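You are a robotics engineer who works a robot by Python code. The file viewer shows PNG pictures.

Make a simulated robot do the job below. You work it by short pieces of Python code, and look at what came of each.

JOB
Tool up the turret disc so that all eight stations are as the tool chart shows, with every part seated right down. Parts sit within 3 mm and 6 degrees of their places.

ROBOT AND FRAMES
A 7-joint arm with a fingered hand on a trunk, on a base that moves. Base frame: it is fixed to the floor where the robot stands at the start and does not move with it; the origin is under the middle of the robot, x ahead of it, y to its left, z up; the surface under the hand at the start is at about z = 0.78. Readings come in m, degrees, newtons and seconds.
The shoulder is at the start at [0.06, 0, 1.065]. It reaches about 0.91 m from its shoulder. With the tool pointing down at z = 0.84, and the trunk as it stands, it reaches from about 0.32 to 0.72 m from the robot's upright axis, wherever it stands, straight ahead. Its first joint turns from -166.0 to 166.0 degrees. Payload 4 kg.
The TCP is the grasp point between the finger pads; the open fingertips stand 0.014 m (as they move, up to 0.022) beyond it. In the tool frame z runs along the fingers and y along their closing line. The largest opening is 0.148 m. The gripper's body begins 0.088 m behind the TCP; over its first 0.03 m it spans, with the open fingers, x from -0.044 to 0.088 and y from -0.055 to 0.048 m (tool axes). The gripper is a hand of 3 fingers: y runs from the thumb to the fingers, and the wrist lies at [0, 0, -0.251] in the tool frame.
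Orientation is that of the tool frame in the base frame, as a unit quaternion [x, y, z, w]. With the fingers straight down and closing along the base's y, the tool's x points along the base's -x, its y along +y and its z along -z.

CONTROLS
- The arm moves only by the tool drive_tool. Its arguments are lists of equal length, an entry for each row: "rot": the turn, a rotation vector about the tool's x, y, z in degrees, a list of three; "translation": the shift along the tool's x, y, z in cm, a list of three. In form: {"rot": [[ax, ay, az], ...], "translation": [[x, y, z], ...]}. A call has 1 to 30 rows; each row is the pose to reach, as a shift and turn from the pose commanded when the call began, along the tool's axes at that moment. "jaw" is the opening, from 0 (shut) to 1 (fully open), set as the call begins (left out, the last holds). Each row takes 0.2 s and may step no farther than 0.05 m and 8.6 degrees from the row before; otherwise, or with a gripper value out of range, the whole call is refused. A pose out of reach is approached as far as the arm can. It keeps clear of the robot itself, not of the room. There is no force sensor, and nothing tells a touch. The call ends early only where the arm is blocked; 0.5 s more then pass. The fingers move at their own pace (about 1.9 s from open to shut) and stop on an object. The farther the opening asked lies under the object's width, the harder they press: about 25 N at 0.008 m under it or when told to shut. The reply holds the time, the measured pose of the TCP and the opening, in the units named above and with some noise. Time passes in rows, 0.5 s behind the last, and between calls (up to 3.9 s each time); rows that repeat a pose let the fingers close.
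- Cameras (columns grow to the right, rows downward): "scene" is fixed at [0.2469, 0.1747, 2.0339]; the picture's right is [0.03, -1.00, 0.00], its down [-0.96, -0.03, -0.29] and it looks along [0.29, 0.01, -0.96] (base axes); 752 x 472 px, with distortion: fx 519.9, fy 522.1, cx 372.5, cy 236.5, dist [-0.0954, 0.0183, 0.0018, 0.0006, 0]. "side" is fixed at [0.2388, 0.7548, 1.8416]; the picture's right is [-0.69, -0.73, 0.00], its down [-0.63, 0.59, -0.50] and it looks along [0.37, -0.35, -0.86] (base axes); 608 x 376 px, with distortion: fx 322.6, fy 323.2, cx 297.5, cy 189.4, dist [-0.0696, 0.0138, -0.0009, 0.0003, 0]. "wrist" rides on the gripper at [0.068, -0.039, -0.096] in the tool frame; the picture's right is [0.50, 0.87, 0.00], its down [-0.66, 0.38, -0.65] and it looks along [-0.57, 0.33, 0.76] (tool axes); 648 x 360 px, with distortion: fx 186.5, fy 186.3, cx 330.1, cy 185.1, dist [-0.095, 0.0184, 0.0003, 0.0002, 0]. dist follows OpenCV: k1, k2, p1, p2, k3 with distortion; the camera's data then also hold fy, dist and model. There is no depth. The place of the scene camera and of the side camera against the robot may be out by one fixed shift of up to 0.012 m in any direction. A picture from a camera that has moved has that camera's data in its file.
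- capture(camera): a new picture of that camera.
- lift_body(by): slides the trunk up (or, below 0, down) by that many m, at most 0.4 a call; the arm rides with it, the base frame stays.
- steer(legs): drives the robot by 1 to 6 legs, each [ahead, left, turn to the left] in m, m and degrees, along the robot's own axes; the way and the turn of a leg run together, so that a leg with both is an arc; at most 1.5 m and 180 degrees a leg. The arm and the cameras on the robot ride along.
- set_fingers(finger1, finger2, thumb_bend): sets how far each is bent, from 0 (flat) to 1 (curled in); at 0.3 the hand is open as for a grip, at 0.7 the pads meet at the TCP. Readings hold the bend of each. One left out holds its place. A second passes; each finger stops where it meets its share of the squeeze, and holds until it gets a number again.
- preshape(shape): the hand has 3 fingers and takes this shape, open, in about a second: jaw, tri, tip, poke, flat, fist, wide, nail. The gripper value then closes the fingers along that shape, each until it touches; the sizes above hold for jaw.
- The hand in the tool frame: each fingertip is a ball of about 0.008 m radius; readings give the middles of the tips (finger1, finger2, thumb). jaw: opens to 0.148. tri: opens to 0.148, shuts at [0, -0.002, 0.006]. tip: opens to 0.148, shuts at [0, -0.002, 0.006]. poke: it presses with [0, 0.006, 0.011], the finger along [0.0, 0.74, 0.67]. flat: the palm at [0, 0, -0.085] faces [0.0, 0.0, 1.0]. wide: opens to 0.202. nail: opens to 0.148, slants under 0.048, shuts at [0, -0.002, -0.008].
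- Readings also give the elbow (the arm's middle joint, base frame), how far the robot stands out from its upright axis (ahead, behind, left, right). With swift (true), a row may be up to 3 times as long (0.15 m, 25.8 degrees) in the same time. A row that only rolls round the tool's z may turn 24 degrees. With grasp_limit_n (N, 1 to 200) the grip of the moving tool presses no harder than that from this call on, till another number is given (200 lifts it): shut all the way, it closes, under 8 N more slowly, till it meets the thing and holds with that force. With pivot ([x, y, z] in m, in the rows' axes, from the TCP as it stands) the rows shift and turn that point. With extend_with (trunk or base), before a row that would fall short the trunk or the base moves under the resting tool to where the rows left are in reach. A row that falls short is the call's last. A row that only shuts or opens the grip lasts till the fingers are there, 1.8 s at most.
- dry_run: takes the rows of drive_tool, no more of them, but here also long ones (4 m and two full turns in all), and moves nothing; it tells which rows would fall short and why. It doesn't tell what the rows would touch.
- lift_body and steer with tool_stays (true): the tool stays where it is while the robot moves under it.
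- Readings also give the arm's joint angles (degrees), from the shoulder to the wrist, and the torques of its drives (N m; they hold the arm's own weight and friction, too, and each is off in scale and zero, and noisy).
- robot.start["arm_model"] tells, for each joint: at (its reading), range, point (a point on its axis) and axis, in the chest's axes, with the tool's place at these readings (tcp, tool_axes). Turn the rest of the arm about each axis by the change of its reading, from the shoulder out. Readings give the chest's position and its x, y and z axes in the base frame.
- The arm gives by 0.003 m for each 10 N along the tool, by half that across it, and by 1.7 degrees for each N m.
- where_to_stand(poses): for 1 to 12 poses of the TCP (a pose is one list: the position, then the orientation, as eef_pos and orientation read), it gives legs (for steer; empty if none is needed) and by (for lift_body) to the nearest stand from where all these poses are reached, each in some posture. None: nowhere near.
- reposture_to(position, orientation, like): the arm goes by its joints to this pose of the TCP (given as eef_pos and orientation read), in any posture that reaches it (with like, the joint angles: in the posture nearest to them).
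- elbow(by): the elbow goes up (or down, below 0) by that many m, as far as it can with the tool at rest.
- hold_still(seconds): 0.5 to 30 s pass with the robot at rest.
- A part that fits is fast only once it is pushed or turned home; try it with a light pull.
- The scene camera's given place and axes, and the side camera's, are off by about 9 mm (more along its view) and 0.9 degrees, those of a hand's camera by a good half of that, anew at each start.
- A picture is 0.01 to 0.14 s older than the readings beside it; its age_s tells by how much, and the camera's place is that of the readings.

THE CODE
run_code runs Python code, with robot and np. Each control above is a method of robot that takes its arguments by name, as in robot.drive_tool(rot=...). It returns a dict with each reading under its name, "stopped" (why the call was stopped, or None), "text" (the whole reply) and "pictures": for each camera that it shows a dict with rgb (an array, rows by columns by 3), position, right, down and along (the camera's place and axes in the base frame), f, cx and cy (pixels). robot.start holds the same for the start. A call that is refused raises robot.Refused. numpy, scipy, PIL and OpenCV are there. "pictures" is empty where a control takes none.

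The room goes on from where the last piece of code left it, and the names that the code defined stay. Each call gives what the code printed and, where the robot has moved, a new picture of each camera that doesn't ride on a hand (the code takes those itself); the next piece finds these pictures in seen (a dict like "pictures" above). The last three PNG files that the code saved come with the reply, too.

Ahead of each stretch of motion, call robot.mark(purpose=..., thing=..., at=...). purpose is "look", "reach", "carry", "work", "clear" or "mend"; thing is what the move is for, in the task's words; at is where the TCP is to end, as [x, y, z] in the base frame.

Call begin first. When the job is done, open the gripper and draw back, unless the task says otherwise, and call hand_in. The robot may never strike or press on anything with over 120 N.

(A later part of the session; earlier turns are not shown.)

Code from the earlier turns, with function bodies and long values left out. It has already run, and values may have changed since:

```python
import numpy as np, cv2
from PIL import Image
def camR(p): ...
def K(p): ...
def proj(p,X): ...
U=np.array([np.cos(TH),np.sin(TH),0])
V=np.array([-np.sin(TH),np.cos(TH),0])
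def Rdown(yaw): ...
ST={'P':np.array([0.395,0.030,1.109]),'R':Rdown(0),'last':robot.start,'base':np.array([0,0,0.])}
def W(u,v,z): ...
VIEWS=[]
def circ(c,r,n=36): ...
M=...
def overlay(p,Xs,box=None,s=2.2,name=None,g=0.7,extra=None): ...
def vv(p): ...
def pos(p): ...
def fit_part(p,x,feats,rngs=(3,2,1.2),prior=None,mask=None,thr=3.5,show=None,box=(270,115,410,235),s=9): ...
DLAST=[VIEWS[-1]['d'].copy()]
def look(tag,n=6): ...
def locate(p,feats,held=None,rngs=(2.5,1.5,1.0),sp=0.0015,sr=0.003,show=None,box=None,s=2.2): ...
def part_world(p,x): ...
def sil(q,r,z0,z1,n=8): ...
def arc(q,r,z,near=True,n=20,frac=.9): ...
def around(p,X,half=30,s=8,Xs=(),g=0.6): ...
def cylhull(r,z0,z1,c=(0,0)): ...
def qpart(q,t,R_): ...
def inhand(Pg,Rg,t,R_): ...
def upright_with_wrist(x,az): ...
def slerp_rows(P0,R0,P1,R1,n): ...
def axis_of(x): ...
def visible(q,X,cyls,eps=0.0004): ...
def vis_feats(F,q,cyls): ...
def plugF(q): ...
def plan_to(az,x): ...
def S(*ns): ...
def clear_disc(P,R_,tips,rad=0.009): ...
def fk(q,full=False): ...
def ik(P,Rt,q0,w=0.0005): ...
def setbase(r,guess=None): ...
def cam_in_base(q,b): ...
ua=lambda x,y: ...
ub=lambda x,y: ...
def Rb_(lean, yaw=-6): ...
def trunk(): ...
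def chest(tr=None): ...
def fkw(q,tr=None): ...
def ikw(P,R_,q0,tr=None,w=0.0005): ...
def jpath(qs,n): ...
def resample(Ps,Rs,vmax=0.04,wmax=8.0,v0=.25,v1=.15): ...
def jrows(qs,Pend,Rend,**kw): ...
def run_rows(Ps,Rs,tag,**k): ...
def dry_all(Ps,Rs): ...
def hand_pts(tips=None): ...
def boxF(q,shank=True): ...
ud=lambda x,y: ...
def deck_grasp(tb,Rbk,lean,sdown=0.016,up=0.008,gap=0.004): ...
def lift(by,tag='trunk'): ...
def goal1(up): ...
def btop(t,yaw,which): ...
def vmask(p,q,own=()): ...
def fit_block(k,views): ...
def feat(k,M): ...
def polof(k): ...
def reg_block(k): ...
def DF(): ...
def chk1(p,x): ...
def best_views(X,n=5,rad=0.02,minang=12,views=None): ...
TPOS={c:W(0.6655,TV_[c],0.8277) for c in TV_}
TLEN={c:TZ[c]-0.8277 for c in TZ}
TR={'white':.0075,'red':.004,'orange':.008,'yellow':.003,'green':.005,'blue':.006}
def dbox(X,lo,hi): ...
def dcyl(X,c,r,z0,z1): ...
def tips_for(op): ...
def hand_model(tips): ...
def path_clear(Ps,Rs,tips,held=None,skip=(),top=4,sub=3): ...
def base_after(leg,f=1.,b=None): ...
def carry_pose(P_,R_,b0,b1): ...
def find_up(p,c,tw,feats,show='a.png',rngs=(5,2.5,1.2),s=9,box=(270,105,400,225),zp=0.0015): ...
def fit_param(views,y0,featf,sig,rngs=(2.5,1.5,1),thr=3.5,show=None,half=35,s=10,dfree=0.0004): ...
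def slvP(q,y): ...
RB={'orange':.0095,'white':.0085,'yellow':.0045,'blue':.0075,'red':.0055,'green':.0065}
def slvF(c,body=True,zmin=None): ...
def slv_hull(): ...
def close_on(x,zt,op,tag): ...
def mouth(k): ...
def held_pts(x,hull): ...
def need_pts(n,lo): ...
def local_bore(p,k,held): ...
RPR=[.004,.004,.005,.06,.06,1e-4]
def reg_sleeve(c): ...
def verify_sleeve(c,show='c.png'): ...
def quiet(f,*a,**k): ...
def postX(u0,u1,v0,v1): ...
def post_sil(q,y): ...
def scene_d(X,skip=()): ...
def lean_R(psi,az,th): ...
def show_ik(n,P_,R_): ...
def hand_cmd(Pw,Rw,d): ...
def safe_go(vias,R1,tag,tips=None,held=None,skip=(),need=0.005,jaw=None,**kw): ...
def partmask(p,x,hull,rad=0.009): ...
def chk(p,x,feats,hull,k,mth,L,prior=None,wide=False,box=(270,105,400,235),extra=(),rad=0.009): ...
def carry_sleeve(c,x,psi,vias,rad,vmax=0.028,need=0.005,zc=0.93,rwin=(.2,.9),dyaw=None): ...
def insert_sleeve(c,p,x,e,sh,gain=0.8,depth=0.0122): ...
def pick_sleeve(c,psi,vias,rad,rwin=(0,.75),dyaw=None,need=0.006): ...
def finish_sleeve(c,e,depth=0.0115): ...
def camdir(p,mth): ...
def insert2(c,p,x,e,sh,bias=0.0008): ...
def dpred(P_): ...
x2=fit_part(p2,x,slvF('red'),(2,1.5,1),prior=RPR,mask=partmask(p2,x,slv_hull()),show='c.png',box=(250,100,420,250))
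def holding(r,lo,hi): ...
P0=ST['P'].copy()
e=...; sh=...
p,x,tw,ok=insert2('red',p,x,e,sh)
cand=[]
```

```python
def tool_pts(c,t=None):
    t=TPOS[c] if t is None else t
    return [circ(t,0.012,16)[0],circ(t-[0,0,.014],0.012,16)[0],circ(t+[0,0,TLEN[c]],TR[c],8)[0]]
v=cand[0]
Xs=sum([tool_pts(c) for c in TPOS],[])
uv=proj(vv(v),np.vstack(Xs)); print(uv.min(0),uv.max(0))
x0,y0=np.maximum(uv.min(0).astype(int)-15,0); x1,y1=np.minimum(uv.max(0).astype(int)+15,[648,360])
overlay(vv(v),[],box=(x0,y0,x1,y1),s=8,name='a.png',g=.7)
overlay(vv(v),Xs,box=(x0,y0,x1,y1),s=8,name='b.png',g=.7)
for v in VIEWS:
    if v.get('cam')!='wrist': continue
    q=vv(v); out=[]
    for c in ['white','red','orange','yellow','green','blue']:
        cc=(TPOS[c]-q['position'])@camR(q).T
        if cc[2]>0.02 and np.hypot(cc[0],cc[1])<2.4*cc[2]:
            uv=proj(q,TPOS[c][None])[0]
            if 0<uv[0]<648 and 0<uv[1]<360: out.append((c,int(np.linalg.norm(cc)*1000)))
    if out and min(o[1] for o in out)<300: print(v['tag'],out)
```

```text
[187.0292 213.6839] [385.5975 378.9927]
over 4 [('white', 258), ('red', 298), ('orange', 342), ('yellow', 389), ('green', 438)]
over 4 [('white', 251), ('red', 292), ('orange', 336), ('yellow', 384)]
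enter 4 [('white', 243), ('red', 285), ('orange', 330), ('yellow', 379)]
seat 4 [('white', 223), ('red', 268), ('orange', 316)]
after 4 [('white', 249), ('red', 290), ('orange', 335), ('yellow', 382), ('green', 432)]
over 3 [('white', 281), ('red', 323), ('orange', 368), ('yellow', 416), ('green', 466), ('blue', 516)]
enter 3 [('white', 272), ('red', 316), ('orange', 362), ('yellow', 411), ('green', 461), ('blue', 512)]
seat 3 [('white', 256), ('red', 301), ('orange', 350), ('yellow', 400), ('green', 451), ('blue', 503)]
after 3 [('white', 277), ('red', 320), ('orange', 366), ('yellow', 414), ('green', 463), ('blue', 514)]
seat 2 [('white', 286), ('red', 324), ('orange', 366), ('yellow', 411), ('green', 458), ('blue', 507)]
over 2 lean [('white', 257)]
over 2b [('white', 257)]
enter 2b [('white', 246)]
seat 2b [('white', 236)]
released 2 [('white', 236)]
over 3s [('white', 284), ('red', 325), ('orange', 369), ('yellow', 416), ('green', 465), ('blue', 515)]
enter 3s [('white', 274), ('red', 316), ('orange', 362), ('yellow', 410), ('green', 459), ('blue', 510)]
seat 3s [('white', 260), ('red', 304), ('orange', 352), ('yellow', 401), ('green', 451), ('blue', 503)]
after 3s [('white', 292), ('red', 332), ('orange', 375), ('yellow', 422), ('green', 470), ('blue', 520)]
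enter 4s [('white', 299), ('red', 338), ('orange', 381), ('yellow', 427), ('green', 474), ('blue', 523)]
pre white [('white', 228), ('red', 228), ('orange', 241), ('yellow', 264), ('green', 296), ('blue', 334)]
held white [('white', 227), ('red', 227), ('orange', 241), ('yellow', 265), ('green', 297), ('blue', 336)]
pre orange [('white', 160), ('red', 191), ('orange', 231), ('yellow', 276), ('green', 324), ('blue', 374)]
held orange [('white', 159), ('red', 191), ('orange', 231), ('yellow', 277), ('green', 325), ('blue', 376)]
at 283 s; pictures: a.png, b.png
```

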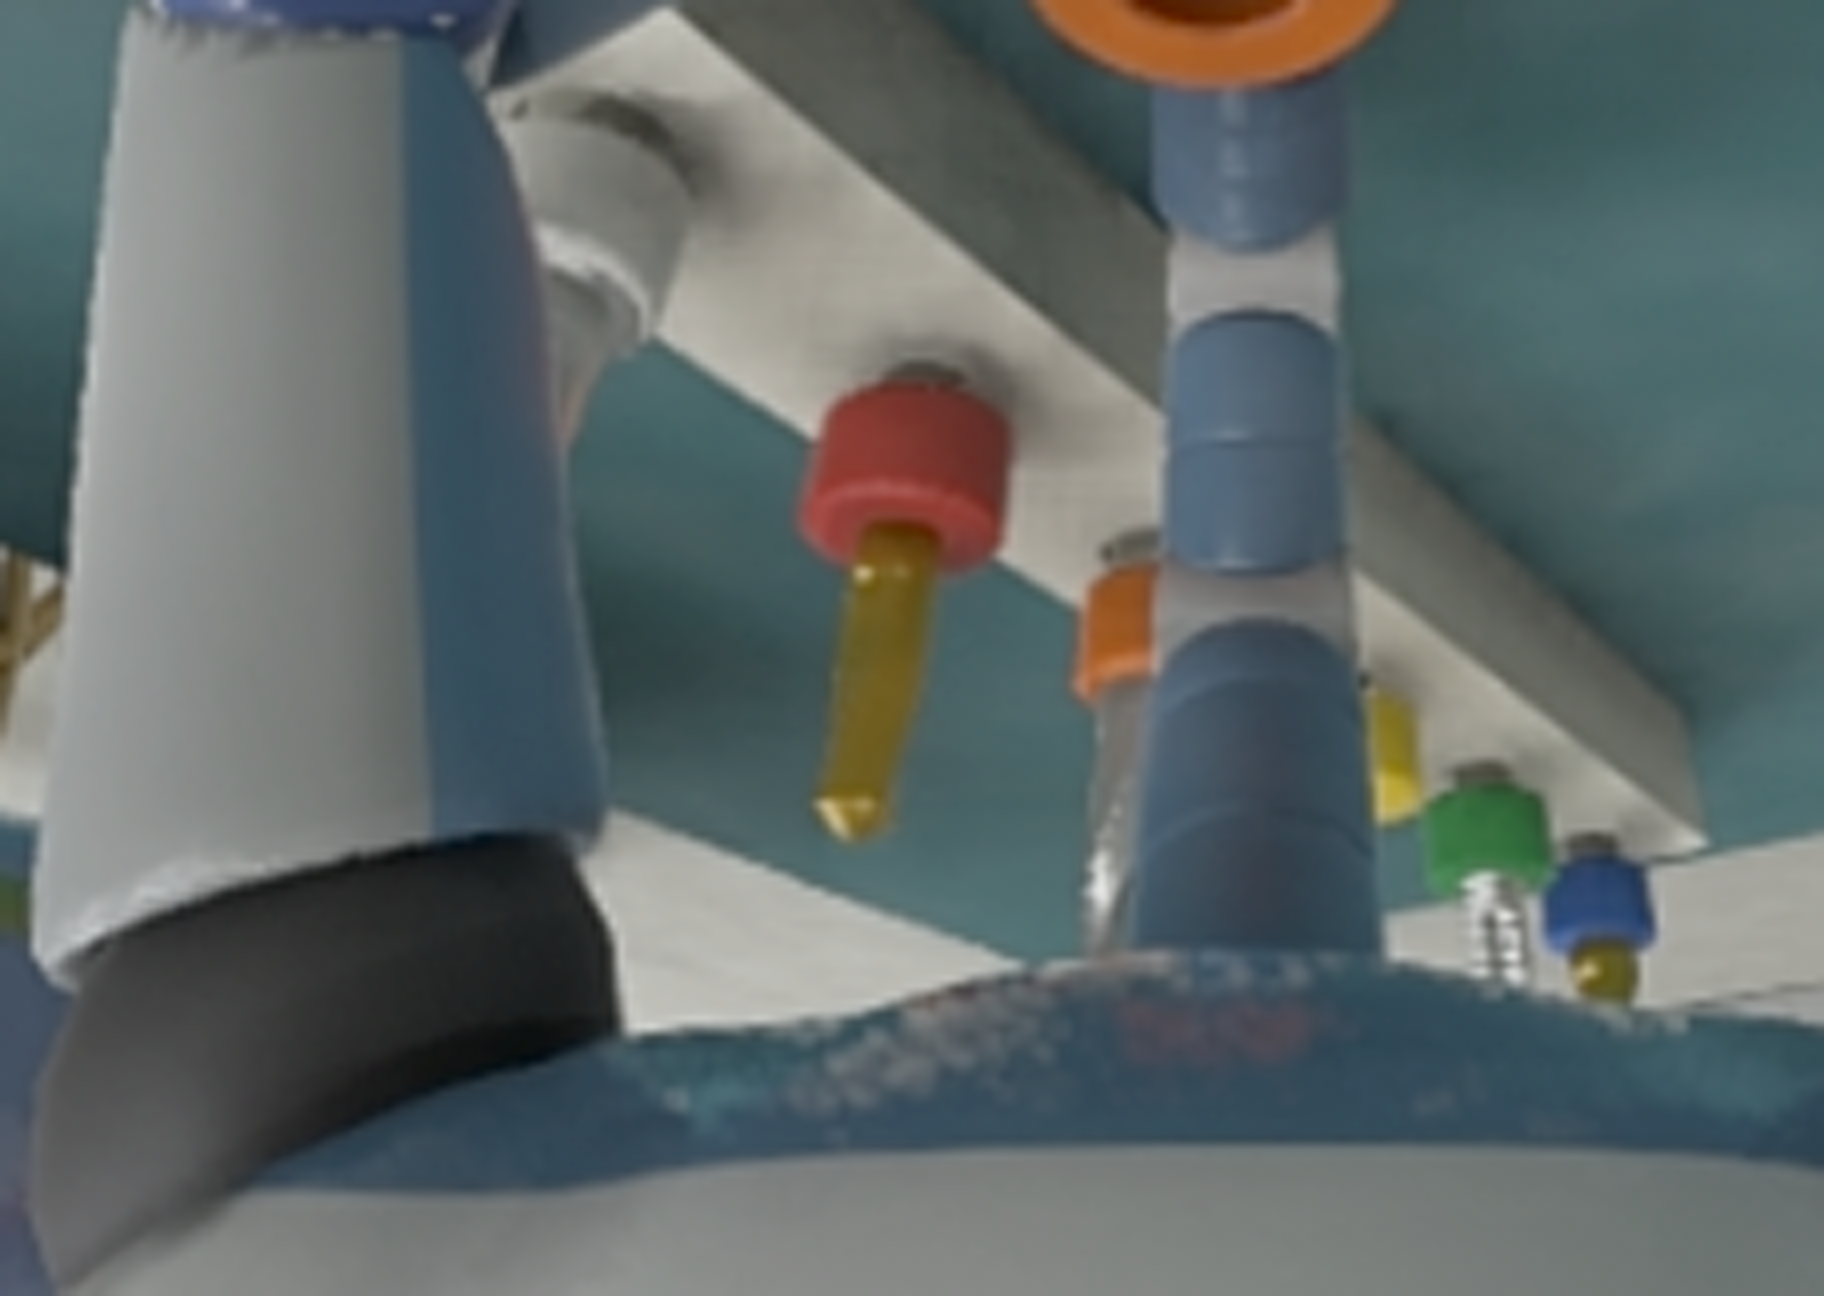

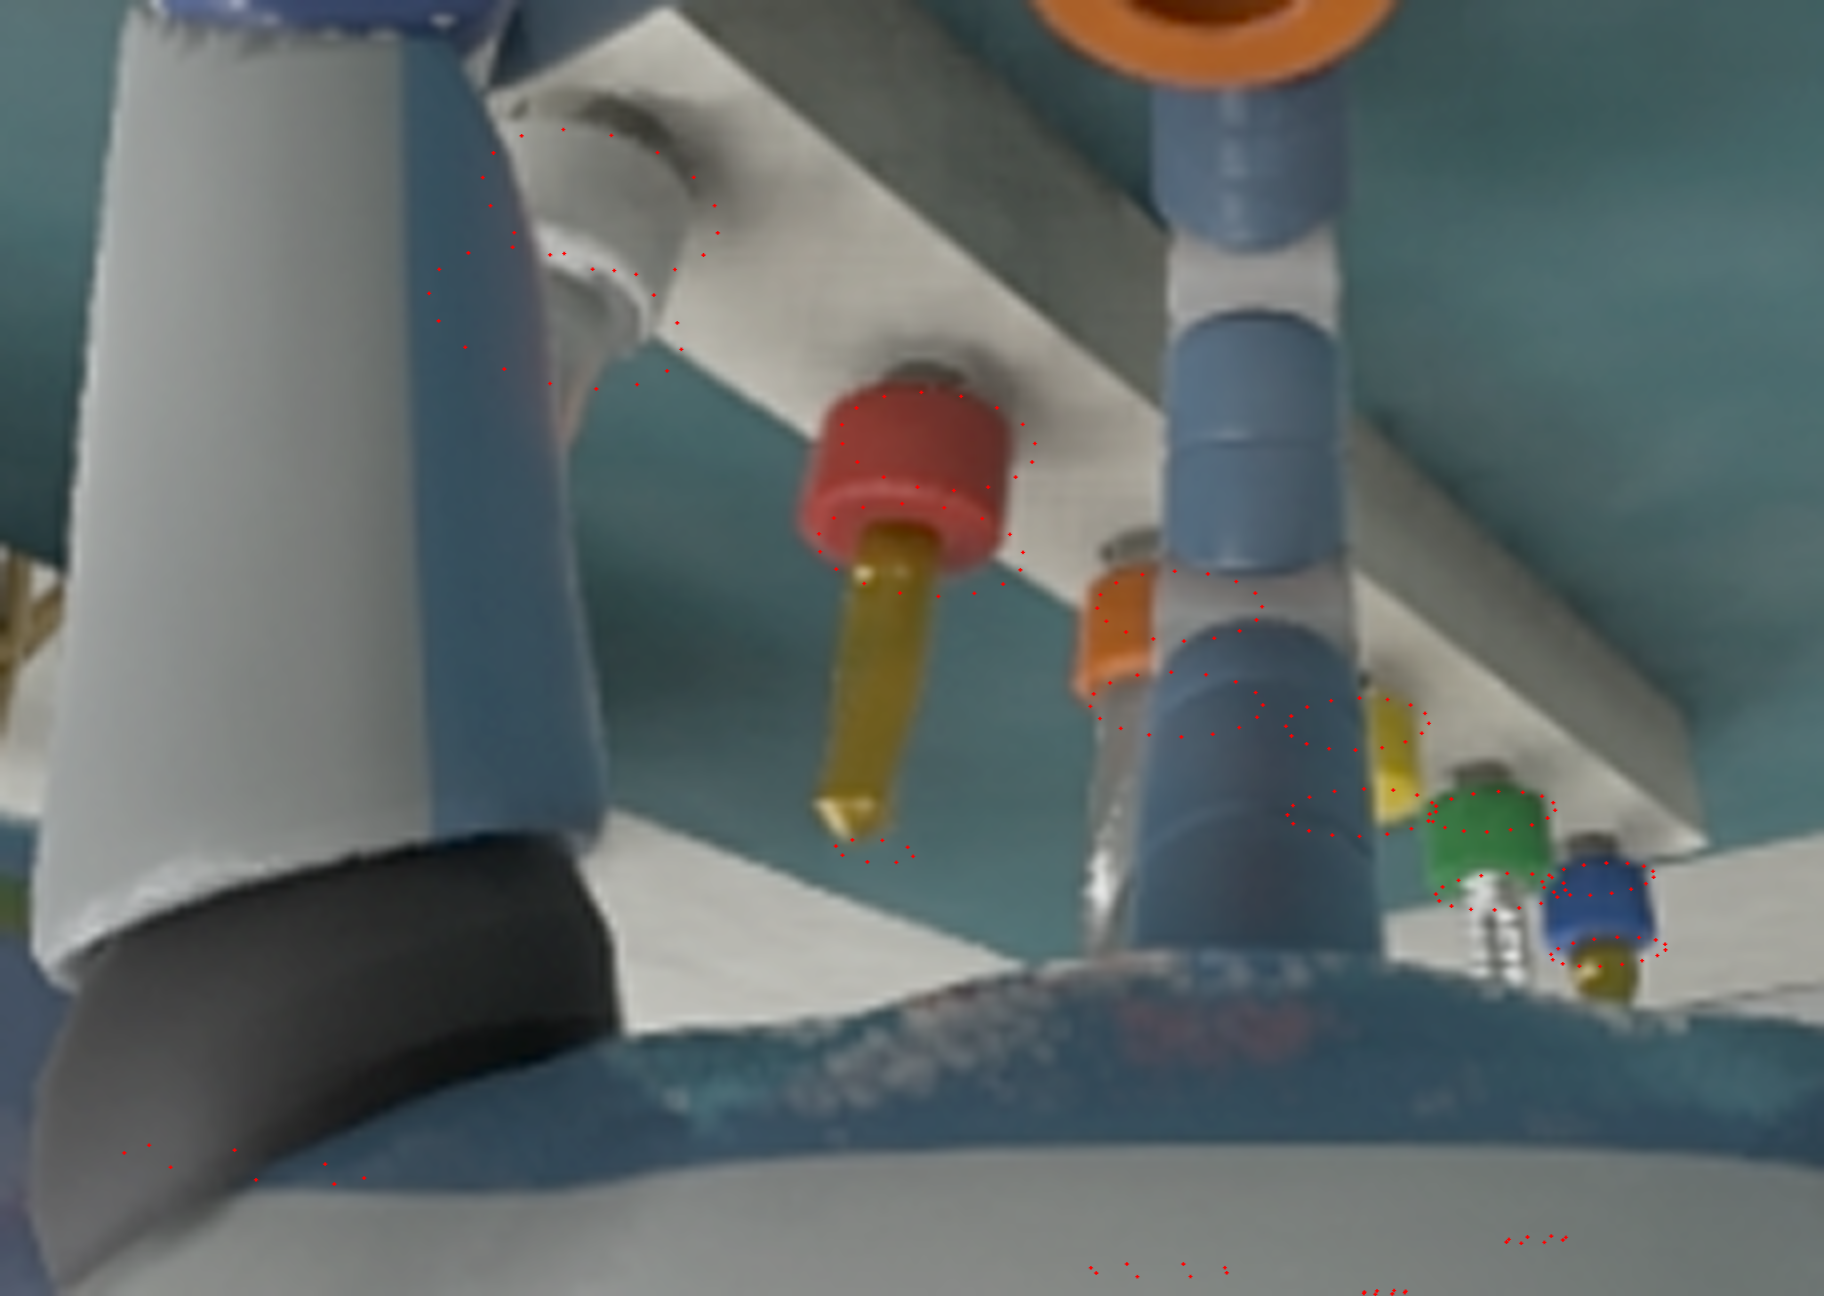

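```python
c='white'; TG=-0.0025
tgt=TPOS[c]+[0,0,TG]; DLAST[0]=dpred(tgt); Pg,Rg=hand_cmd(tgt,Rdown(M['dth']-180),DLAST[0])
robot.mark(purpose='reach',thing='white reamer',at=tgt.tolist())
r=safe_go([Pg+[0,0,0.125],Pg+[0,0,0.055]],Rg,'to white tool',tips=tips_for(0.044),need=0.006,vmax=0.04,rad=[0.035],rwin=(0,.8))
p=look('hover white t',10)
Xs=sum([tool_pts(c_) for c_ in TPOS],[])
overlay(vv(p),Xs,name='a.png',s=2.5)
Image.fromarray(around(p,TPOS[c][None]+[0,0,0.02],half=70,s=8,Xs=tool_pts(c))).save('b.png')
```

```text
clear mm [('twhite', np.float64(14.4), 'row 10', 'hand'), ('tred', np.float64(37.5), 'row 11', 'hand'), ('sred', np.float64(39.7), 'row 0', 'hand'), ('sblue', np.float64(45.7), 'row 4', 'hand')]
to white tool t 286.1 pos [ 0.6757 -0.0268  0.8817] err mm [-4.8 -5.5  2.1] deg [-0.29 -0.01 -0.84] open 0.0426 stopped None
   q [-10.5, 34.9, 22.9, 115.9, -23.7, 33.7, 114.1] tq [0.03, -14.27, 1.27, -3.44, -0.13, -0.21, 0.09] trunk [-0.561, 0.029]
at 286 s; pictures: scene, side, a.png, b.png
```

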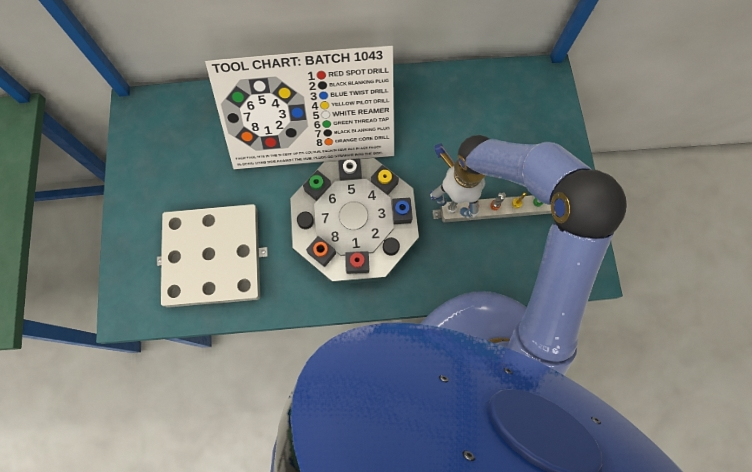

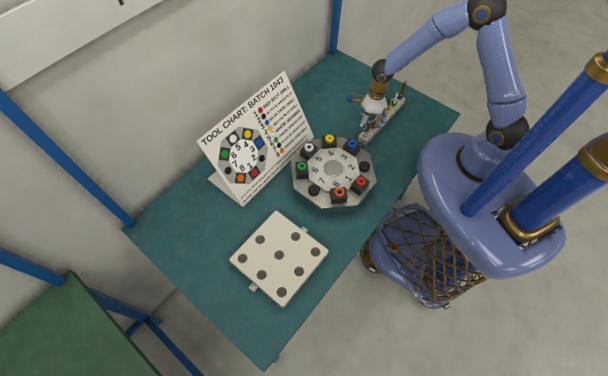

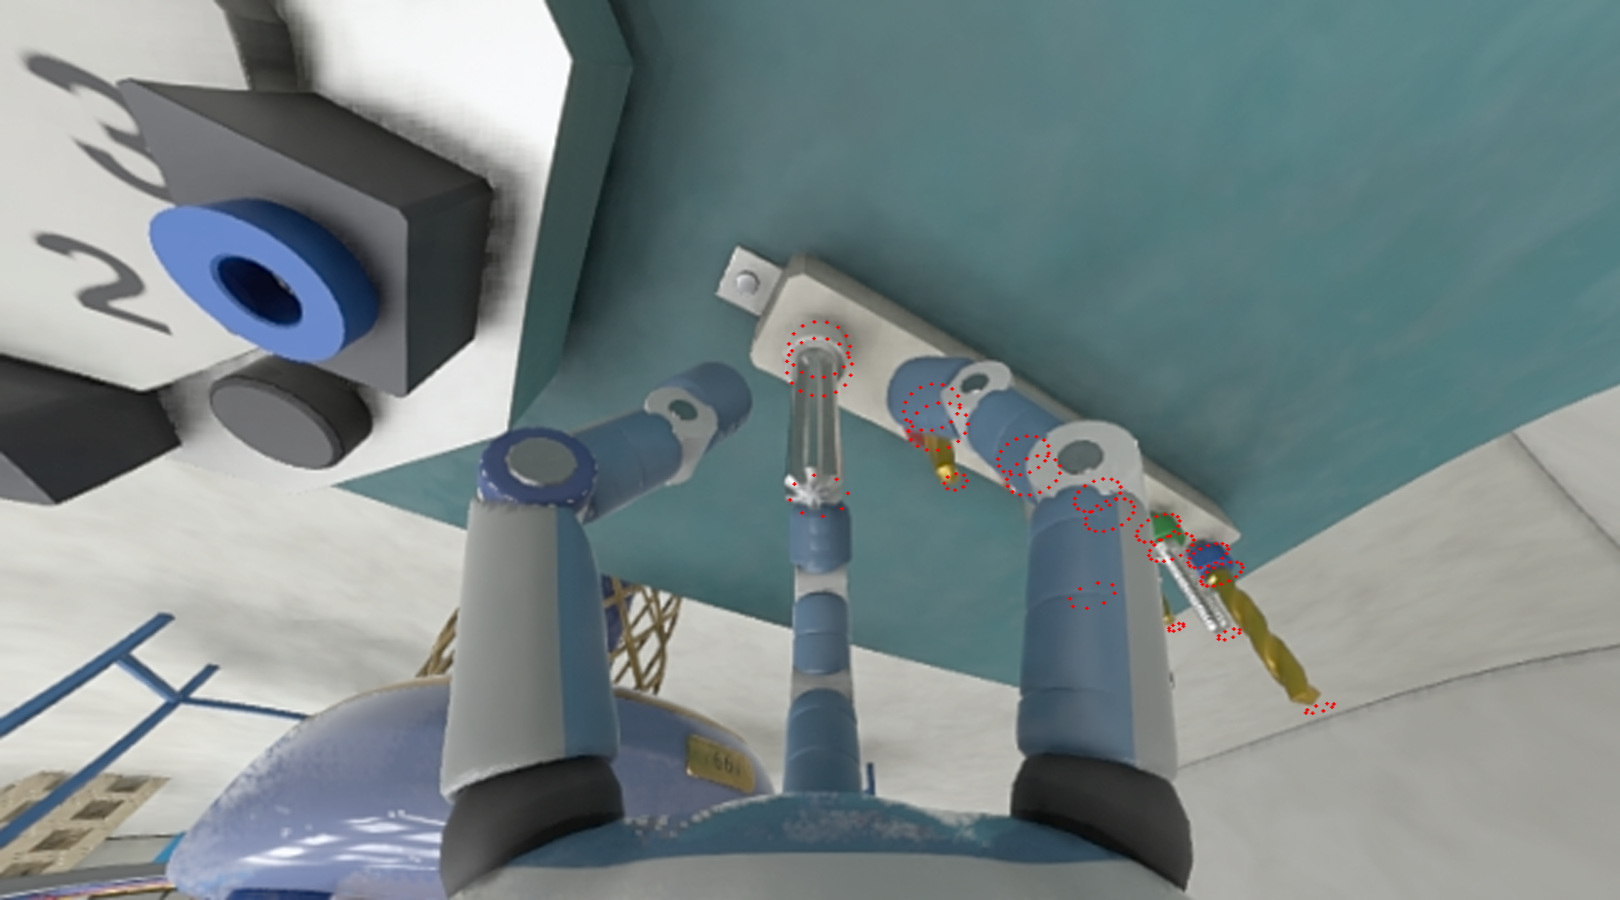

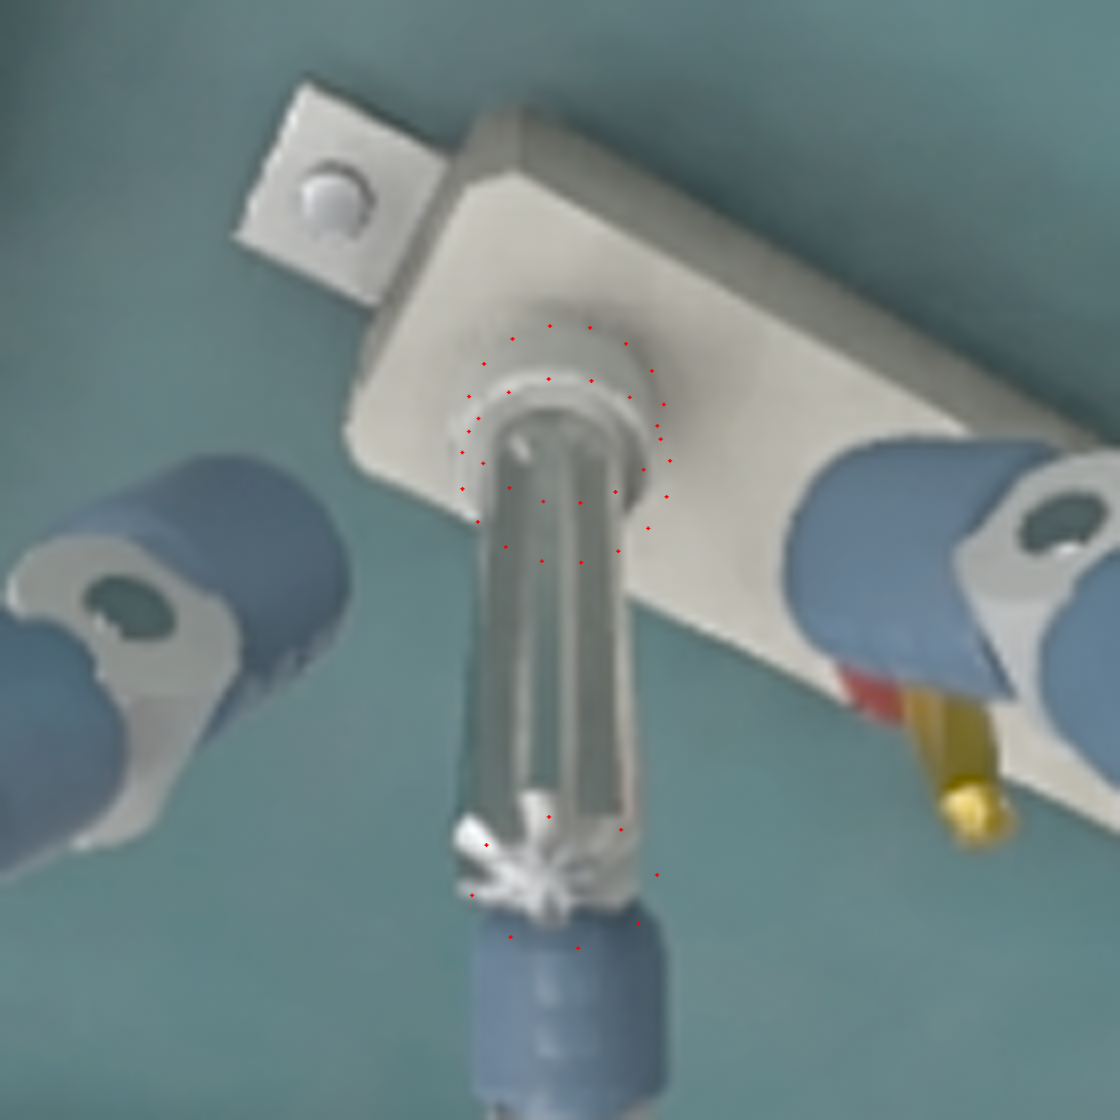

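```python
locate(p,DF(),rngs=(4,2.5,1.5,1),sp=0.002,sr=0.004,show='a.png',box=(0,0,330,230),s=4)
CR,CH=0.0118,0.014; RS={c_:RB[c_]-0.0015 for c_ in RB}; LS=0.030
def tcyl(c): return [(CR,-CH,0),(TR[c]-0.0005,0,TLEN[c]),(RS[c],-CH-LS,-CH)]
def toolF(c,shank=True,flute=True,zmin=None,end=True):
    def F_(q):
        F={'far':(*arc(q,CR-0.0003,-0.0003,False,26,.95),0),'bot':(*arc(q,CR-0.0003,-CH+0.0003,True,20,.95),0),'near':(*arc(q,CR-0.0003,-0.0003,True,16,.85),0)}
        for i,s_ in enumerate(sil(q,CR,-CH,0,5)): F['s%d'%i]=(*s_,0)
        if flute:
            for i,s_ in enumerate(sil(q,TR[c],0.004,TLEN[c]-0.004,16)): F['f%d'%i]=(*s_,0)
        if shank:
            if zmin is None and end: F['end']=(*arc(q,RS[c],-CH-LS,True,14,.95),0)
            for i,s_ in enumerate(sil(q,RS[c],zmin or -CH-LS,-CH,14)): F['t%d'%i]=(*s_,0)
        return vis_feats(F,q,tcyl(c))
    return F_
def tool_hull(c): return [cylhull(CR+.0005,0,-CH),cylhull(RS[c]+.0005,-CH,-CH-LS),cylhull(TR[c]+.0005,TLEN[c],0)]
x=find_up(p,c,TPOS[c],toolF(c,shank=False),show='b.png',rngs=(3,2,1.2),box=(285,105,370,215),s=10,zp=0.001)
tw,_=part_world(p,x); print(np.round((tw-TPOS[c])*1000,2))
```

```text
Traceback (most recent call last):
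  File "code150", line 1, in <module>
    locate(p,DF(),rngs=(4,2.5,1.5,1),sp=0.002,sr=0.004,show='a.png',box=(0,0,330,230),s=4)
    ~~~~~~^^^^^^^^^^^^^^^^^^^^^^^^^^^^^^^^^^^^^^^^^^^^^^^^^^^^^^^^^^^^^^^^^^^^^^^^^^^^^^^^
  File "code20", line 33, in locate
    X,T=feat(k,M); m=mk.copy()
        ~~~~^^^^^
  File "code95", line 3, in feat
    def feat(k,M): return LM[k][:2] if k in LM else _feat2(k,M)
                                                    ~~~~~~^^^^^
  File "code60", line 5, in feat
    if k in TG: return circ(TG[k],0.0161,48)
       ^^^^^^^
TypeError: argument of type 'float' is not iterable
at 286 s; pictures: none, as the robot has not moved
```

```python
TG={}; TGZ=-0.0025
print([n for n in ['CR','CH','RS','LS','tcyl','toolF','tool_hull','COLR','COLH','SHR','SHL'] if n in globals()])
locate(p,DF(),rngs=(4,2.5,1.5,1),sp=0.002,sr=0.004,show='a.png',box=(0,0,330,230),s=4)
COLR,COLH=0.0118,0.014; SHR={c_:RB[c_]-0.0015 for c_ in RB}; SHL=0.030
def tcyl(c): return [(COLR,-COLH,0),(TR[c]-0.0005,0,TLEN[c]),(SHR[c],-COLH-SHL,-COLH)]
def toolF(c,shank=True,flute=True,zmin=None,end=True):
    def F_(q):
        F={'far':(*arc(q,COLR-0.0003,-0.0003,False,26,.95),0),'bot':(*arc(q,COLR-0.0003,-COLH+0.0003,True,20,.95),0),'near':(*arc(q,COLR-0.0003,-0.0003,True,16,.85),0)}
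        for i,s_ in enumerate(sil(q,COLR,-COLH,0,5)): F['s%d'%i]=(*s_,0)
        if flute:
            for i,s_ in enumerate(sil(q,TR[c],0.004,TLEN[c]-0.004,16)): F['f%d'%i]=(*s_,0)
        if shank:
            if zmin is None and end: F['end']=(*arc(q,SHR[c],-COLH-SHL,True,14,.95),0)
            for i,s_ in enumerate(sil(q,SHR[c],zmin or -COLH-SHL,-COLH,14)): F['t%d'%i]=(*s_,0)
        return vis_feats(F,q,tcyl(c))
    return F_
def tool_hull(c): return [cylhull(COLR+.0005,0,-COLH),cylhull(SHR[c]+.0005,-COLH,-COLH-SHL),cylhull(TR[c]+.0005,TLEN[c],0)]
x=find_up(p,c,TPOS[c],toolF(c,shank=False),show='b.png',rngs=(3,2,1.2),box=(285,105,370,215),s=10,zp=0.001)
tw,_=part_world(p,x); print(np.round((tw-TPOS[c])*1000,2))
```

```text
['SHR', 'SHL']
 hand off mm [-6.91 -6.5   1.89] deg [-0.44 -0.11 -0.84] n 74 med 0.13 sd [0.26 0.13 0.28] [0.1  0.06 0.06]
 in hand mm [-0.3  -1.98 53.63] deg [ 0.22 -0.08 -0.  ] n 65 med 0.21 sd [0.35 0.21 0.82] [0.17 0.21 0.01]
[-0.89  1.25  0.15]
at 286 s; pictures: a.png, b.png
```

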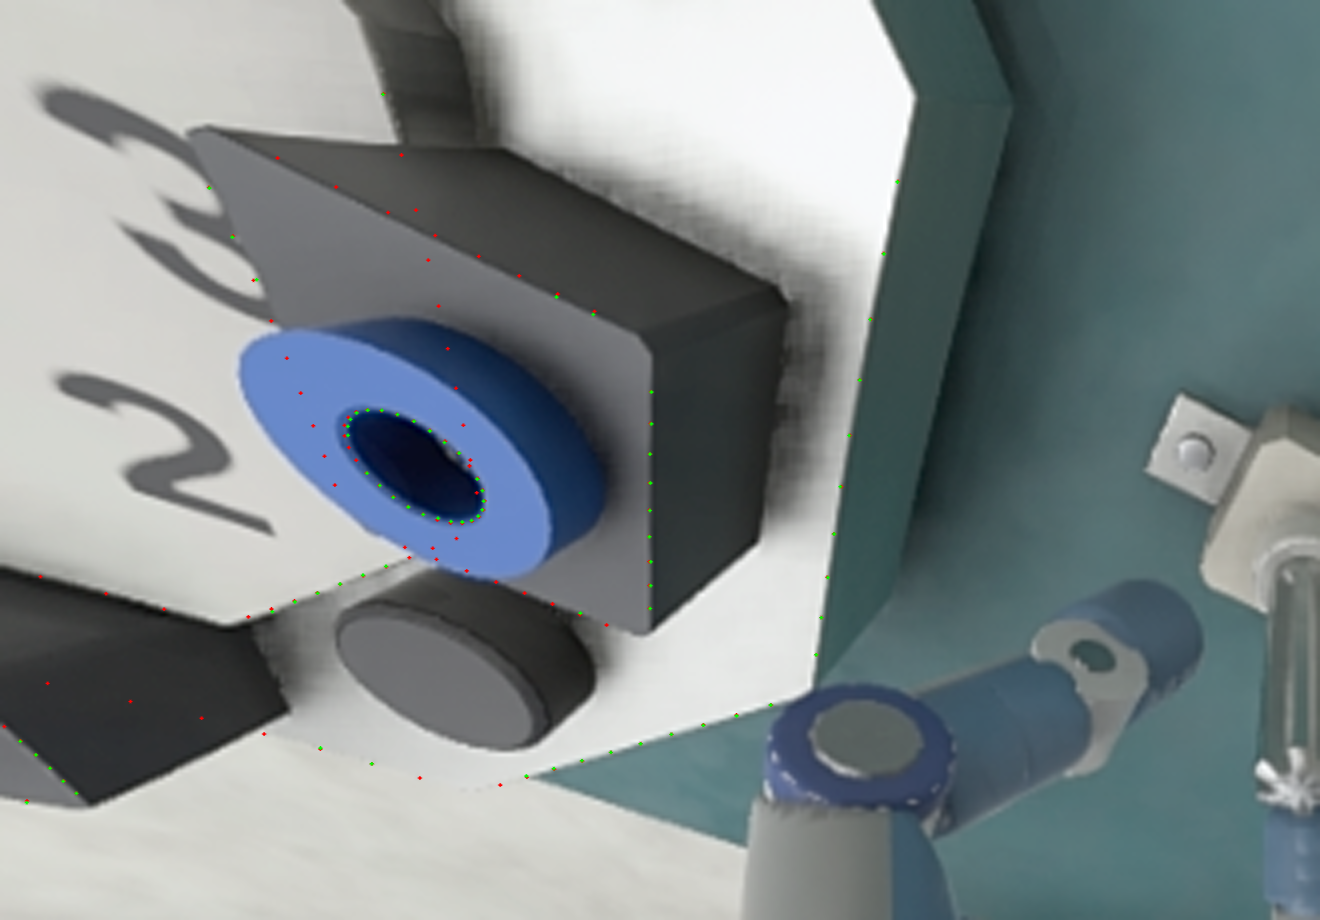

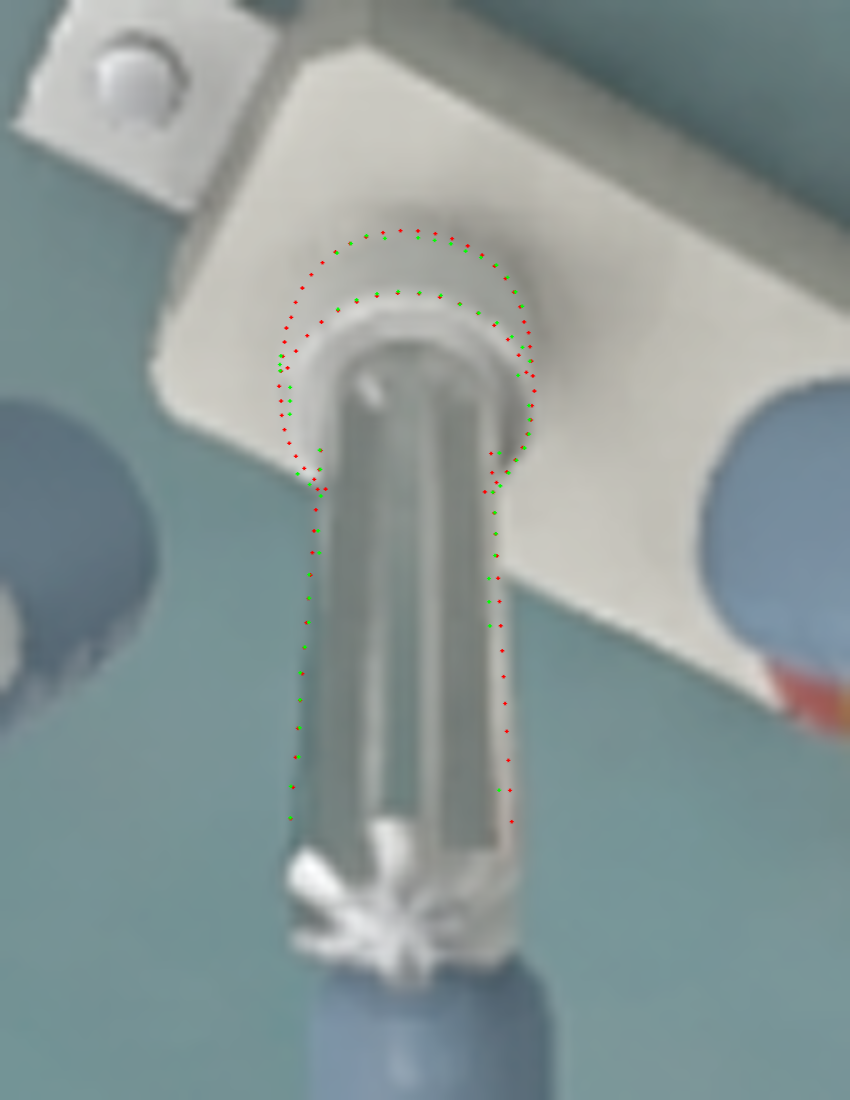

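```python
ph=p; TR['white']=0.008
Rg2=hand_cmd(tgt,Rdown(M['dth']-180),np.r_[0,0,0,-0.005,-0.001,DLAST[0][5]])[1]
Pn=ST['P']+pos(p)[1].apply(x[:3]-[0,0,-0.0015])
print(np.round((Pn-ST['P'])*1000,2))
r=safe_go([Pn+[0,0,0.03],Pn],Rg2,'down white tool',tips=tips_for(0.044),need=0.002,vmax=0.025,rad=[0.02])
p=look('pre white t',12)
locate(p,DF(),rngs=(4,2.5,1.5,1),sp=0.002,sr=0.004)
x=find_up(p,c,tw,toolF(c,shank=False),show='b.png',rngs=(3,2,1.2),box=(270,115,400,315),s=6,zp=0.001)
overlay(vv(p),[],name='a.png',s=2.5)
tw2,_=part_world(p,x); print(np.round((tw2-TPOS[c])*1000,2))
```

```text
[ -0.43   1.67 -55.14]
  clear mm [('rack', np.float64(4.3), 'row 4', 'hand'), ('twhite', np.float64(8.7), 'row 4', 'hand'), ('disc', np.float64(24.3), 'row 4', 'hand'), ('tred', np.float64(28.4), 'row 4', 'hand')]
down white tool t 287.4 pos [ 0.6754 -0.0246  0.8257] err mm [-4.7 -4.9  1.2] deg [-0.4  -0.07 -0.78] open 0.0426 stopped None
   q [-15.4, 42.4, 17.4, 115.1, -27.0, 26.4, 117.4] tq [0.1, -15.48, 1.18, -2.8, -0.04, -0.16, 0.09] trunk [-0.561, 0.029]
 hand off mm [-6.06 -5.03  0.76] deg [-0.42 -0.03 -0.81] n 21 med 0.09 sd [0.92 0.17 0.3 ] [0.22 0.17 0.13]
 in hand mm [-1.15  1.93 -2.04] deg [0.02 0.12 0.  ] n 76 med 0.19 sd [0.37 0.25 0.58] [0.15 0.19 0.01]
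[-0.94  0.66 -0.43]
at 287 s; pictures: scene, side, b.png, a.png
```

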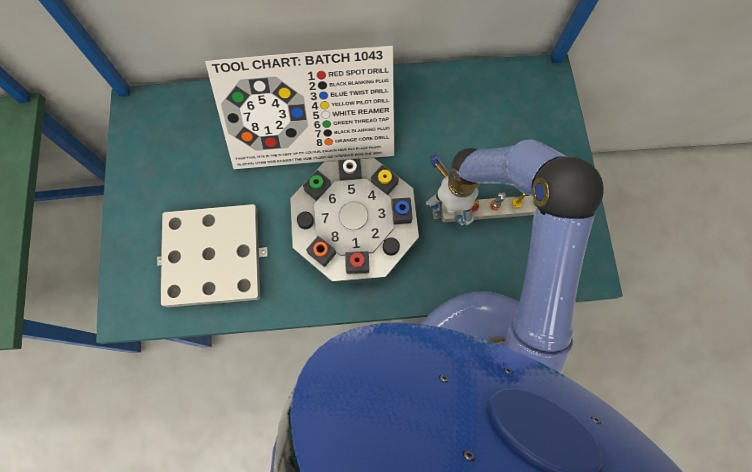

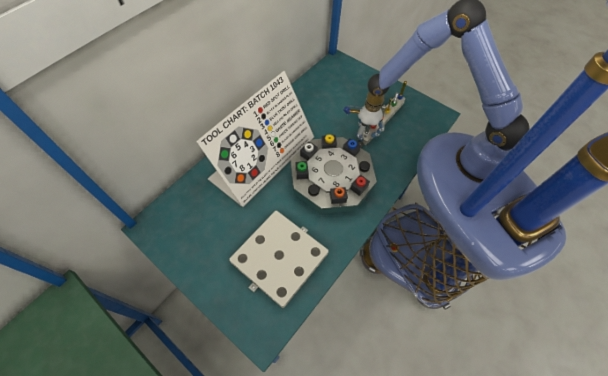

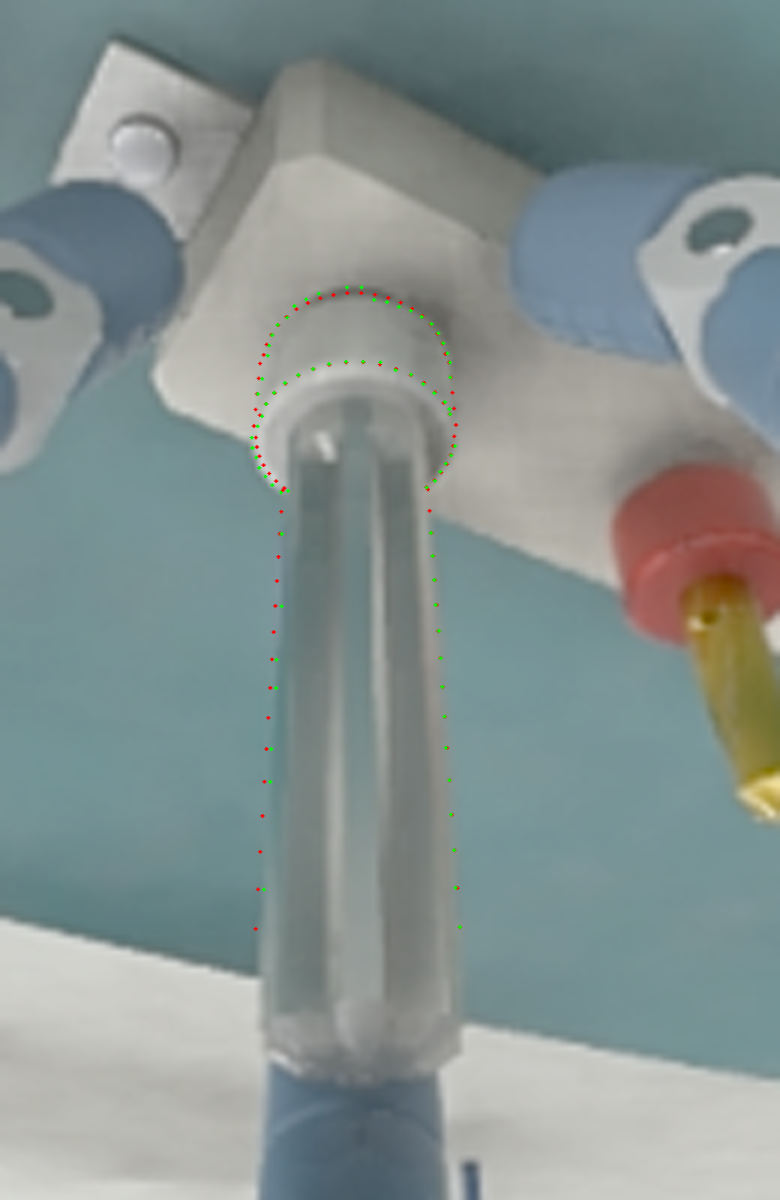

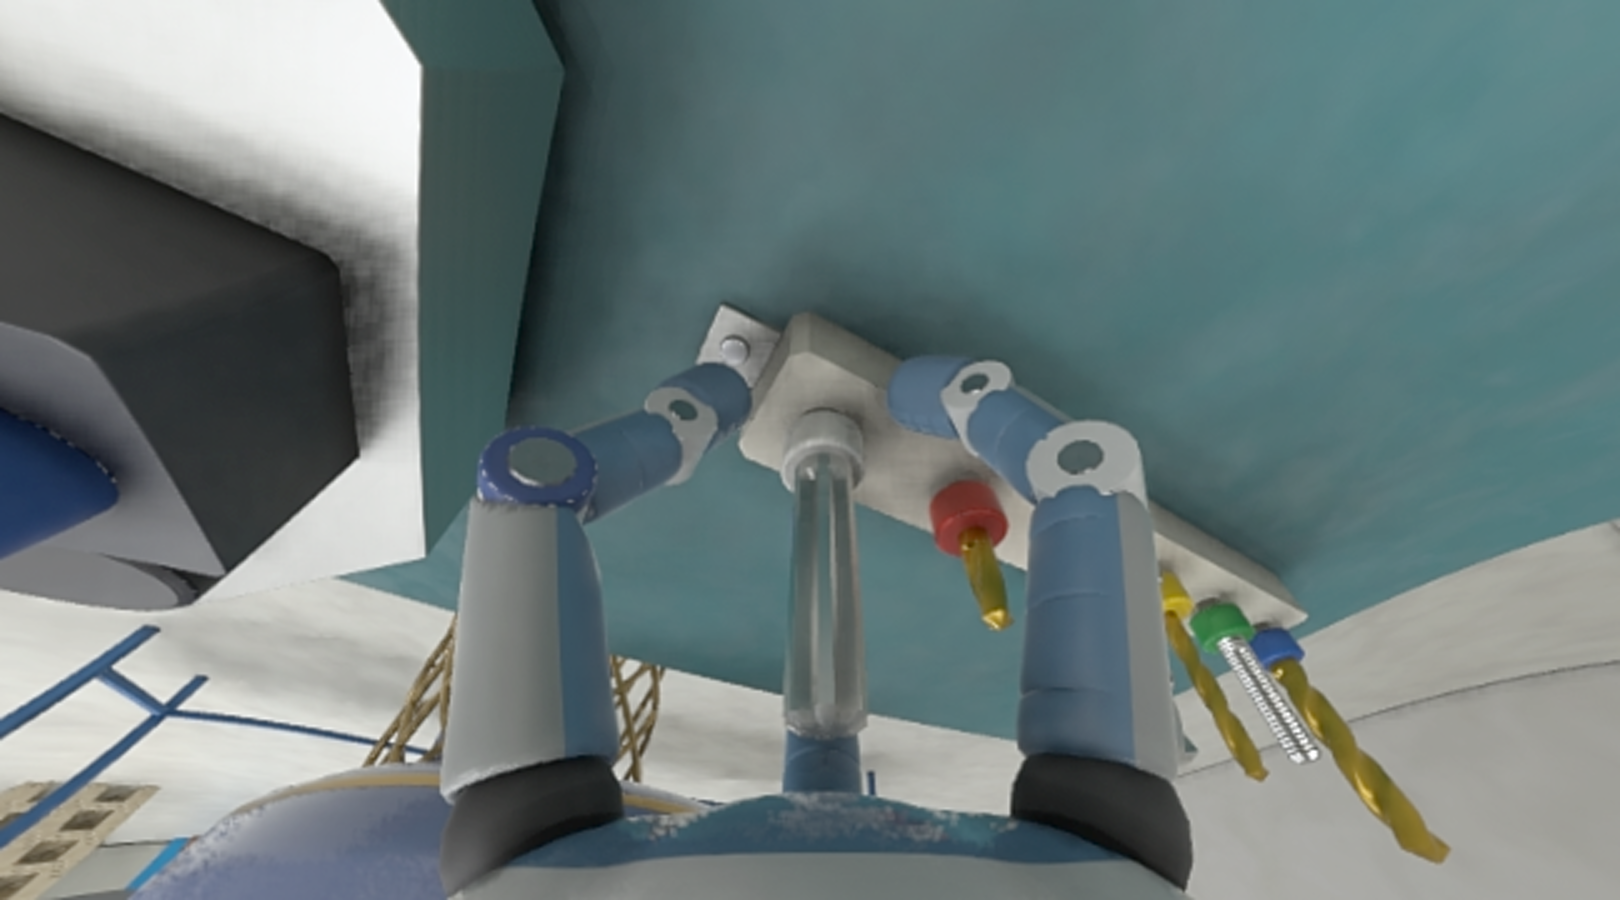

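```python
pp=p; xp=x.copy()
x[:2]*=0.8
r,x=close_on(x,-0.0025,0.018,'grip white tool'); holding(r,0.020,0.029)
p=look('held white t',12)
x=fit_part(p,x-[0,0,0.001,0,0,0],toolF(c,shank=False),(3,1.5,1),prior=RPR,mask=partmask(p,x,tool_hull(c)),show='b.png',box=(270,115,400,315),s=6)
overlay(vv(p),[],name='a.png',box=(270,115,400,315),s=6)
```

```text
grip white tool t 288.6 pos [ 0.6732 -0.026   0.8244] err mm [-6.2 -4.7 -0.1] deg [-0.4  -0.07 -0.78] open 0.0247 stopped None
   q [-15.3, 42.1, 17.2, 115.6, -27.1, 26.1, 117.3] tq [0.74, -16.0, 1.59, -3.45, 0.01, -0.05, 0.02] trunk [-0.561, 0.029]
   [[14.9, 8.8, 4.7], [-15.1, 7.8, 3.8], [-0.5, -17.2, 5.7]]
 in hand mm [-2.39  1.61  2.32] deg [-1.03 -1.88  0.  ] n 68 med 0.13 sd [0.41 0.25 0.67] [0.33 0.53 0.01]
at 289 s; pictures: scene, side, b.png, a.png
```

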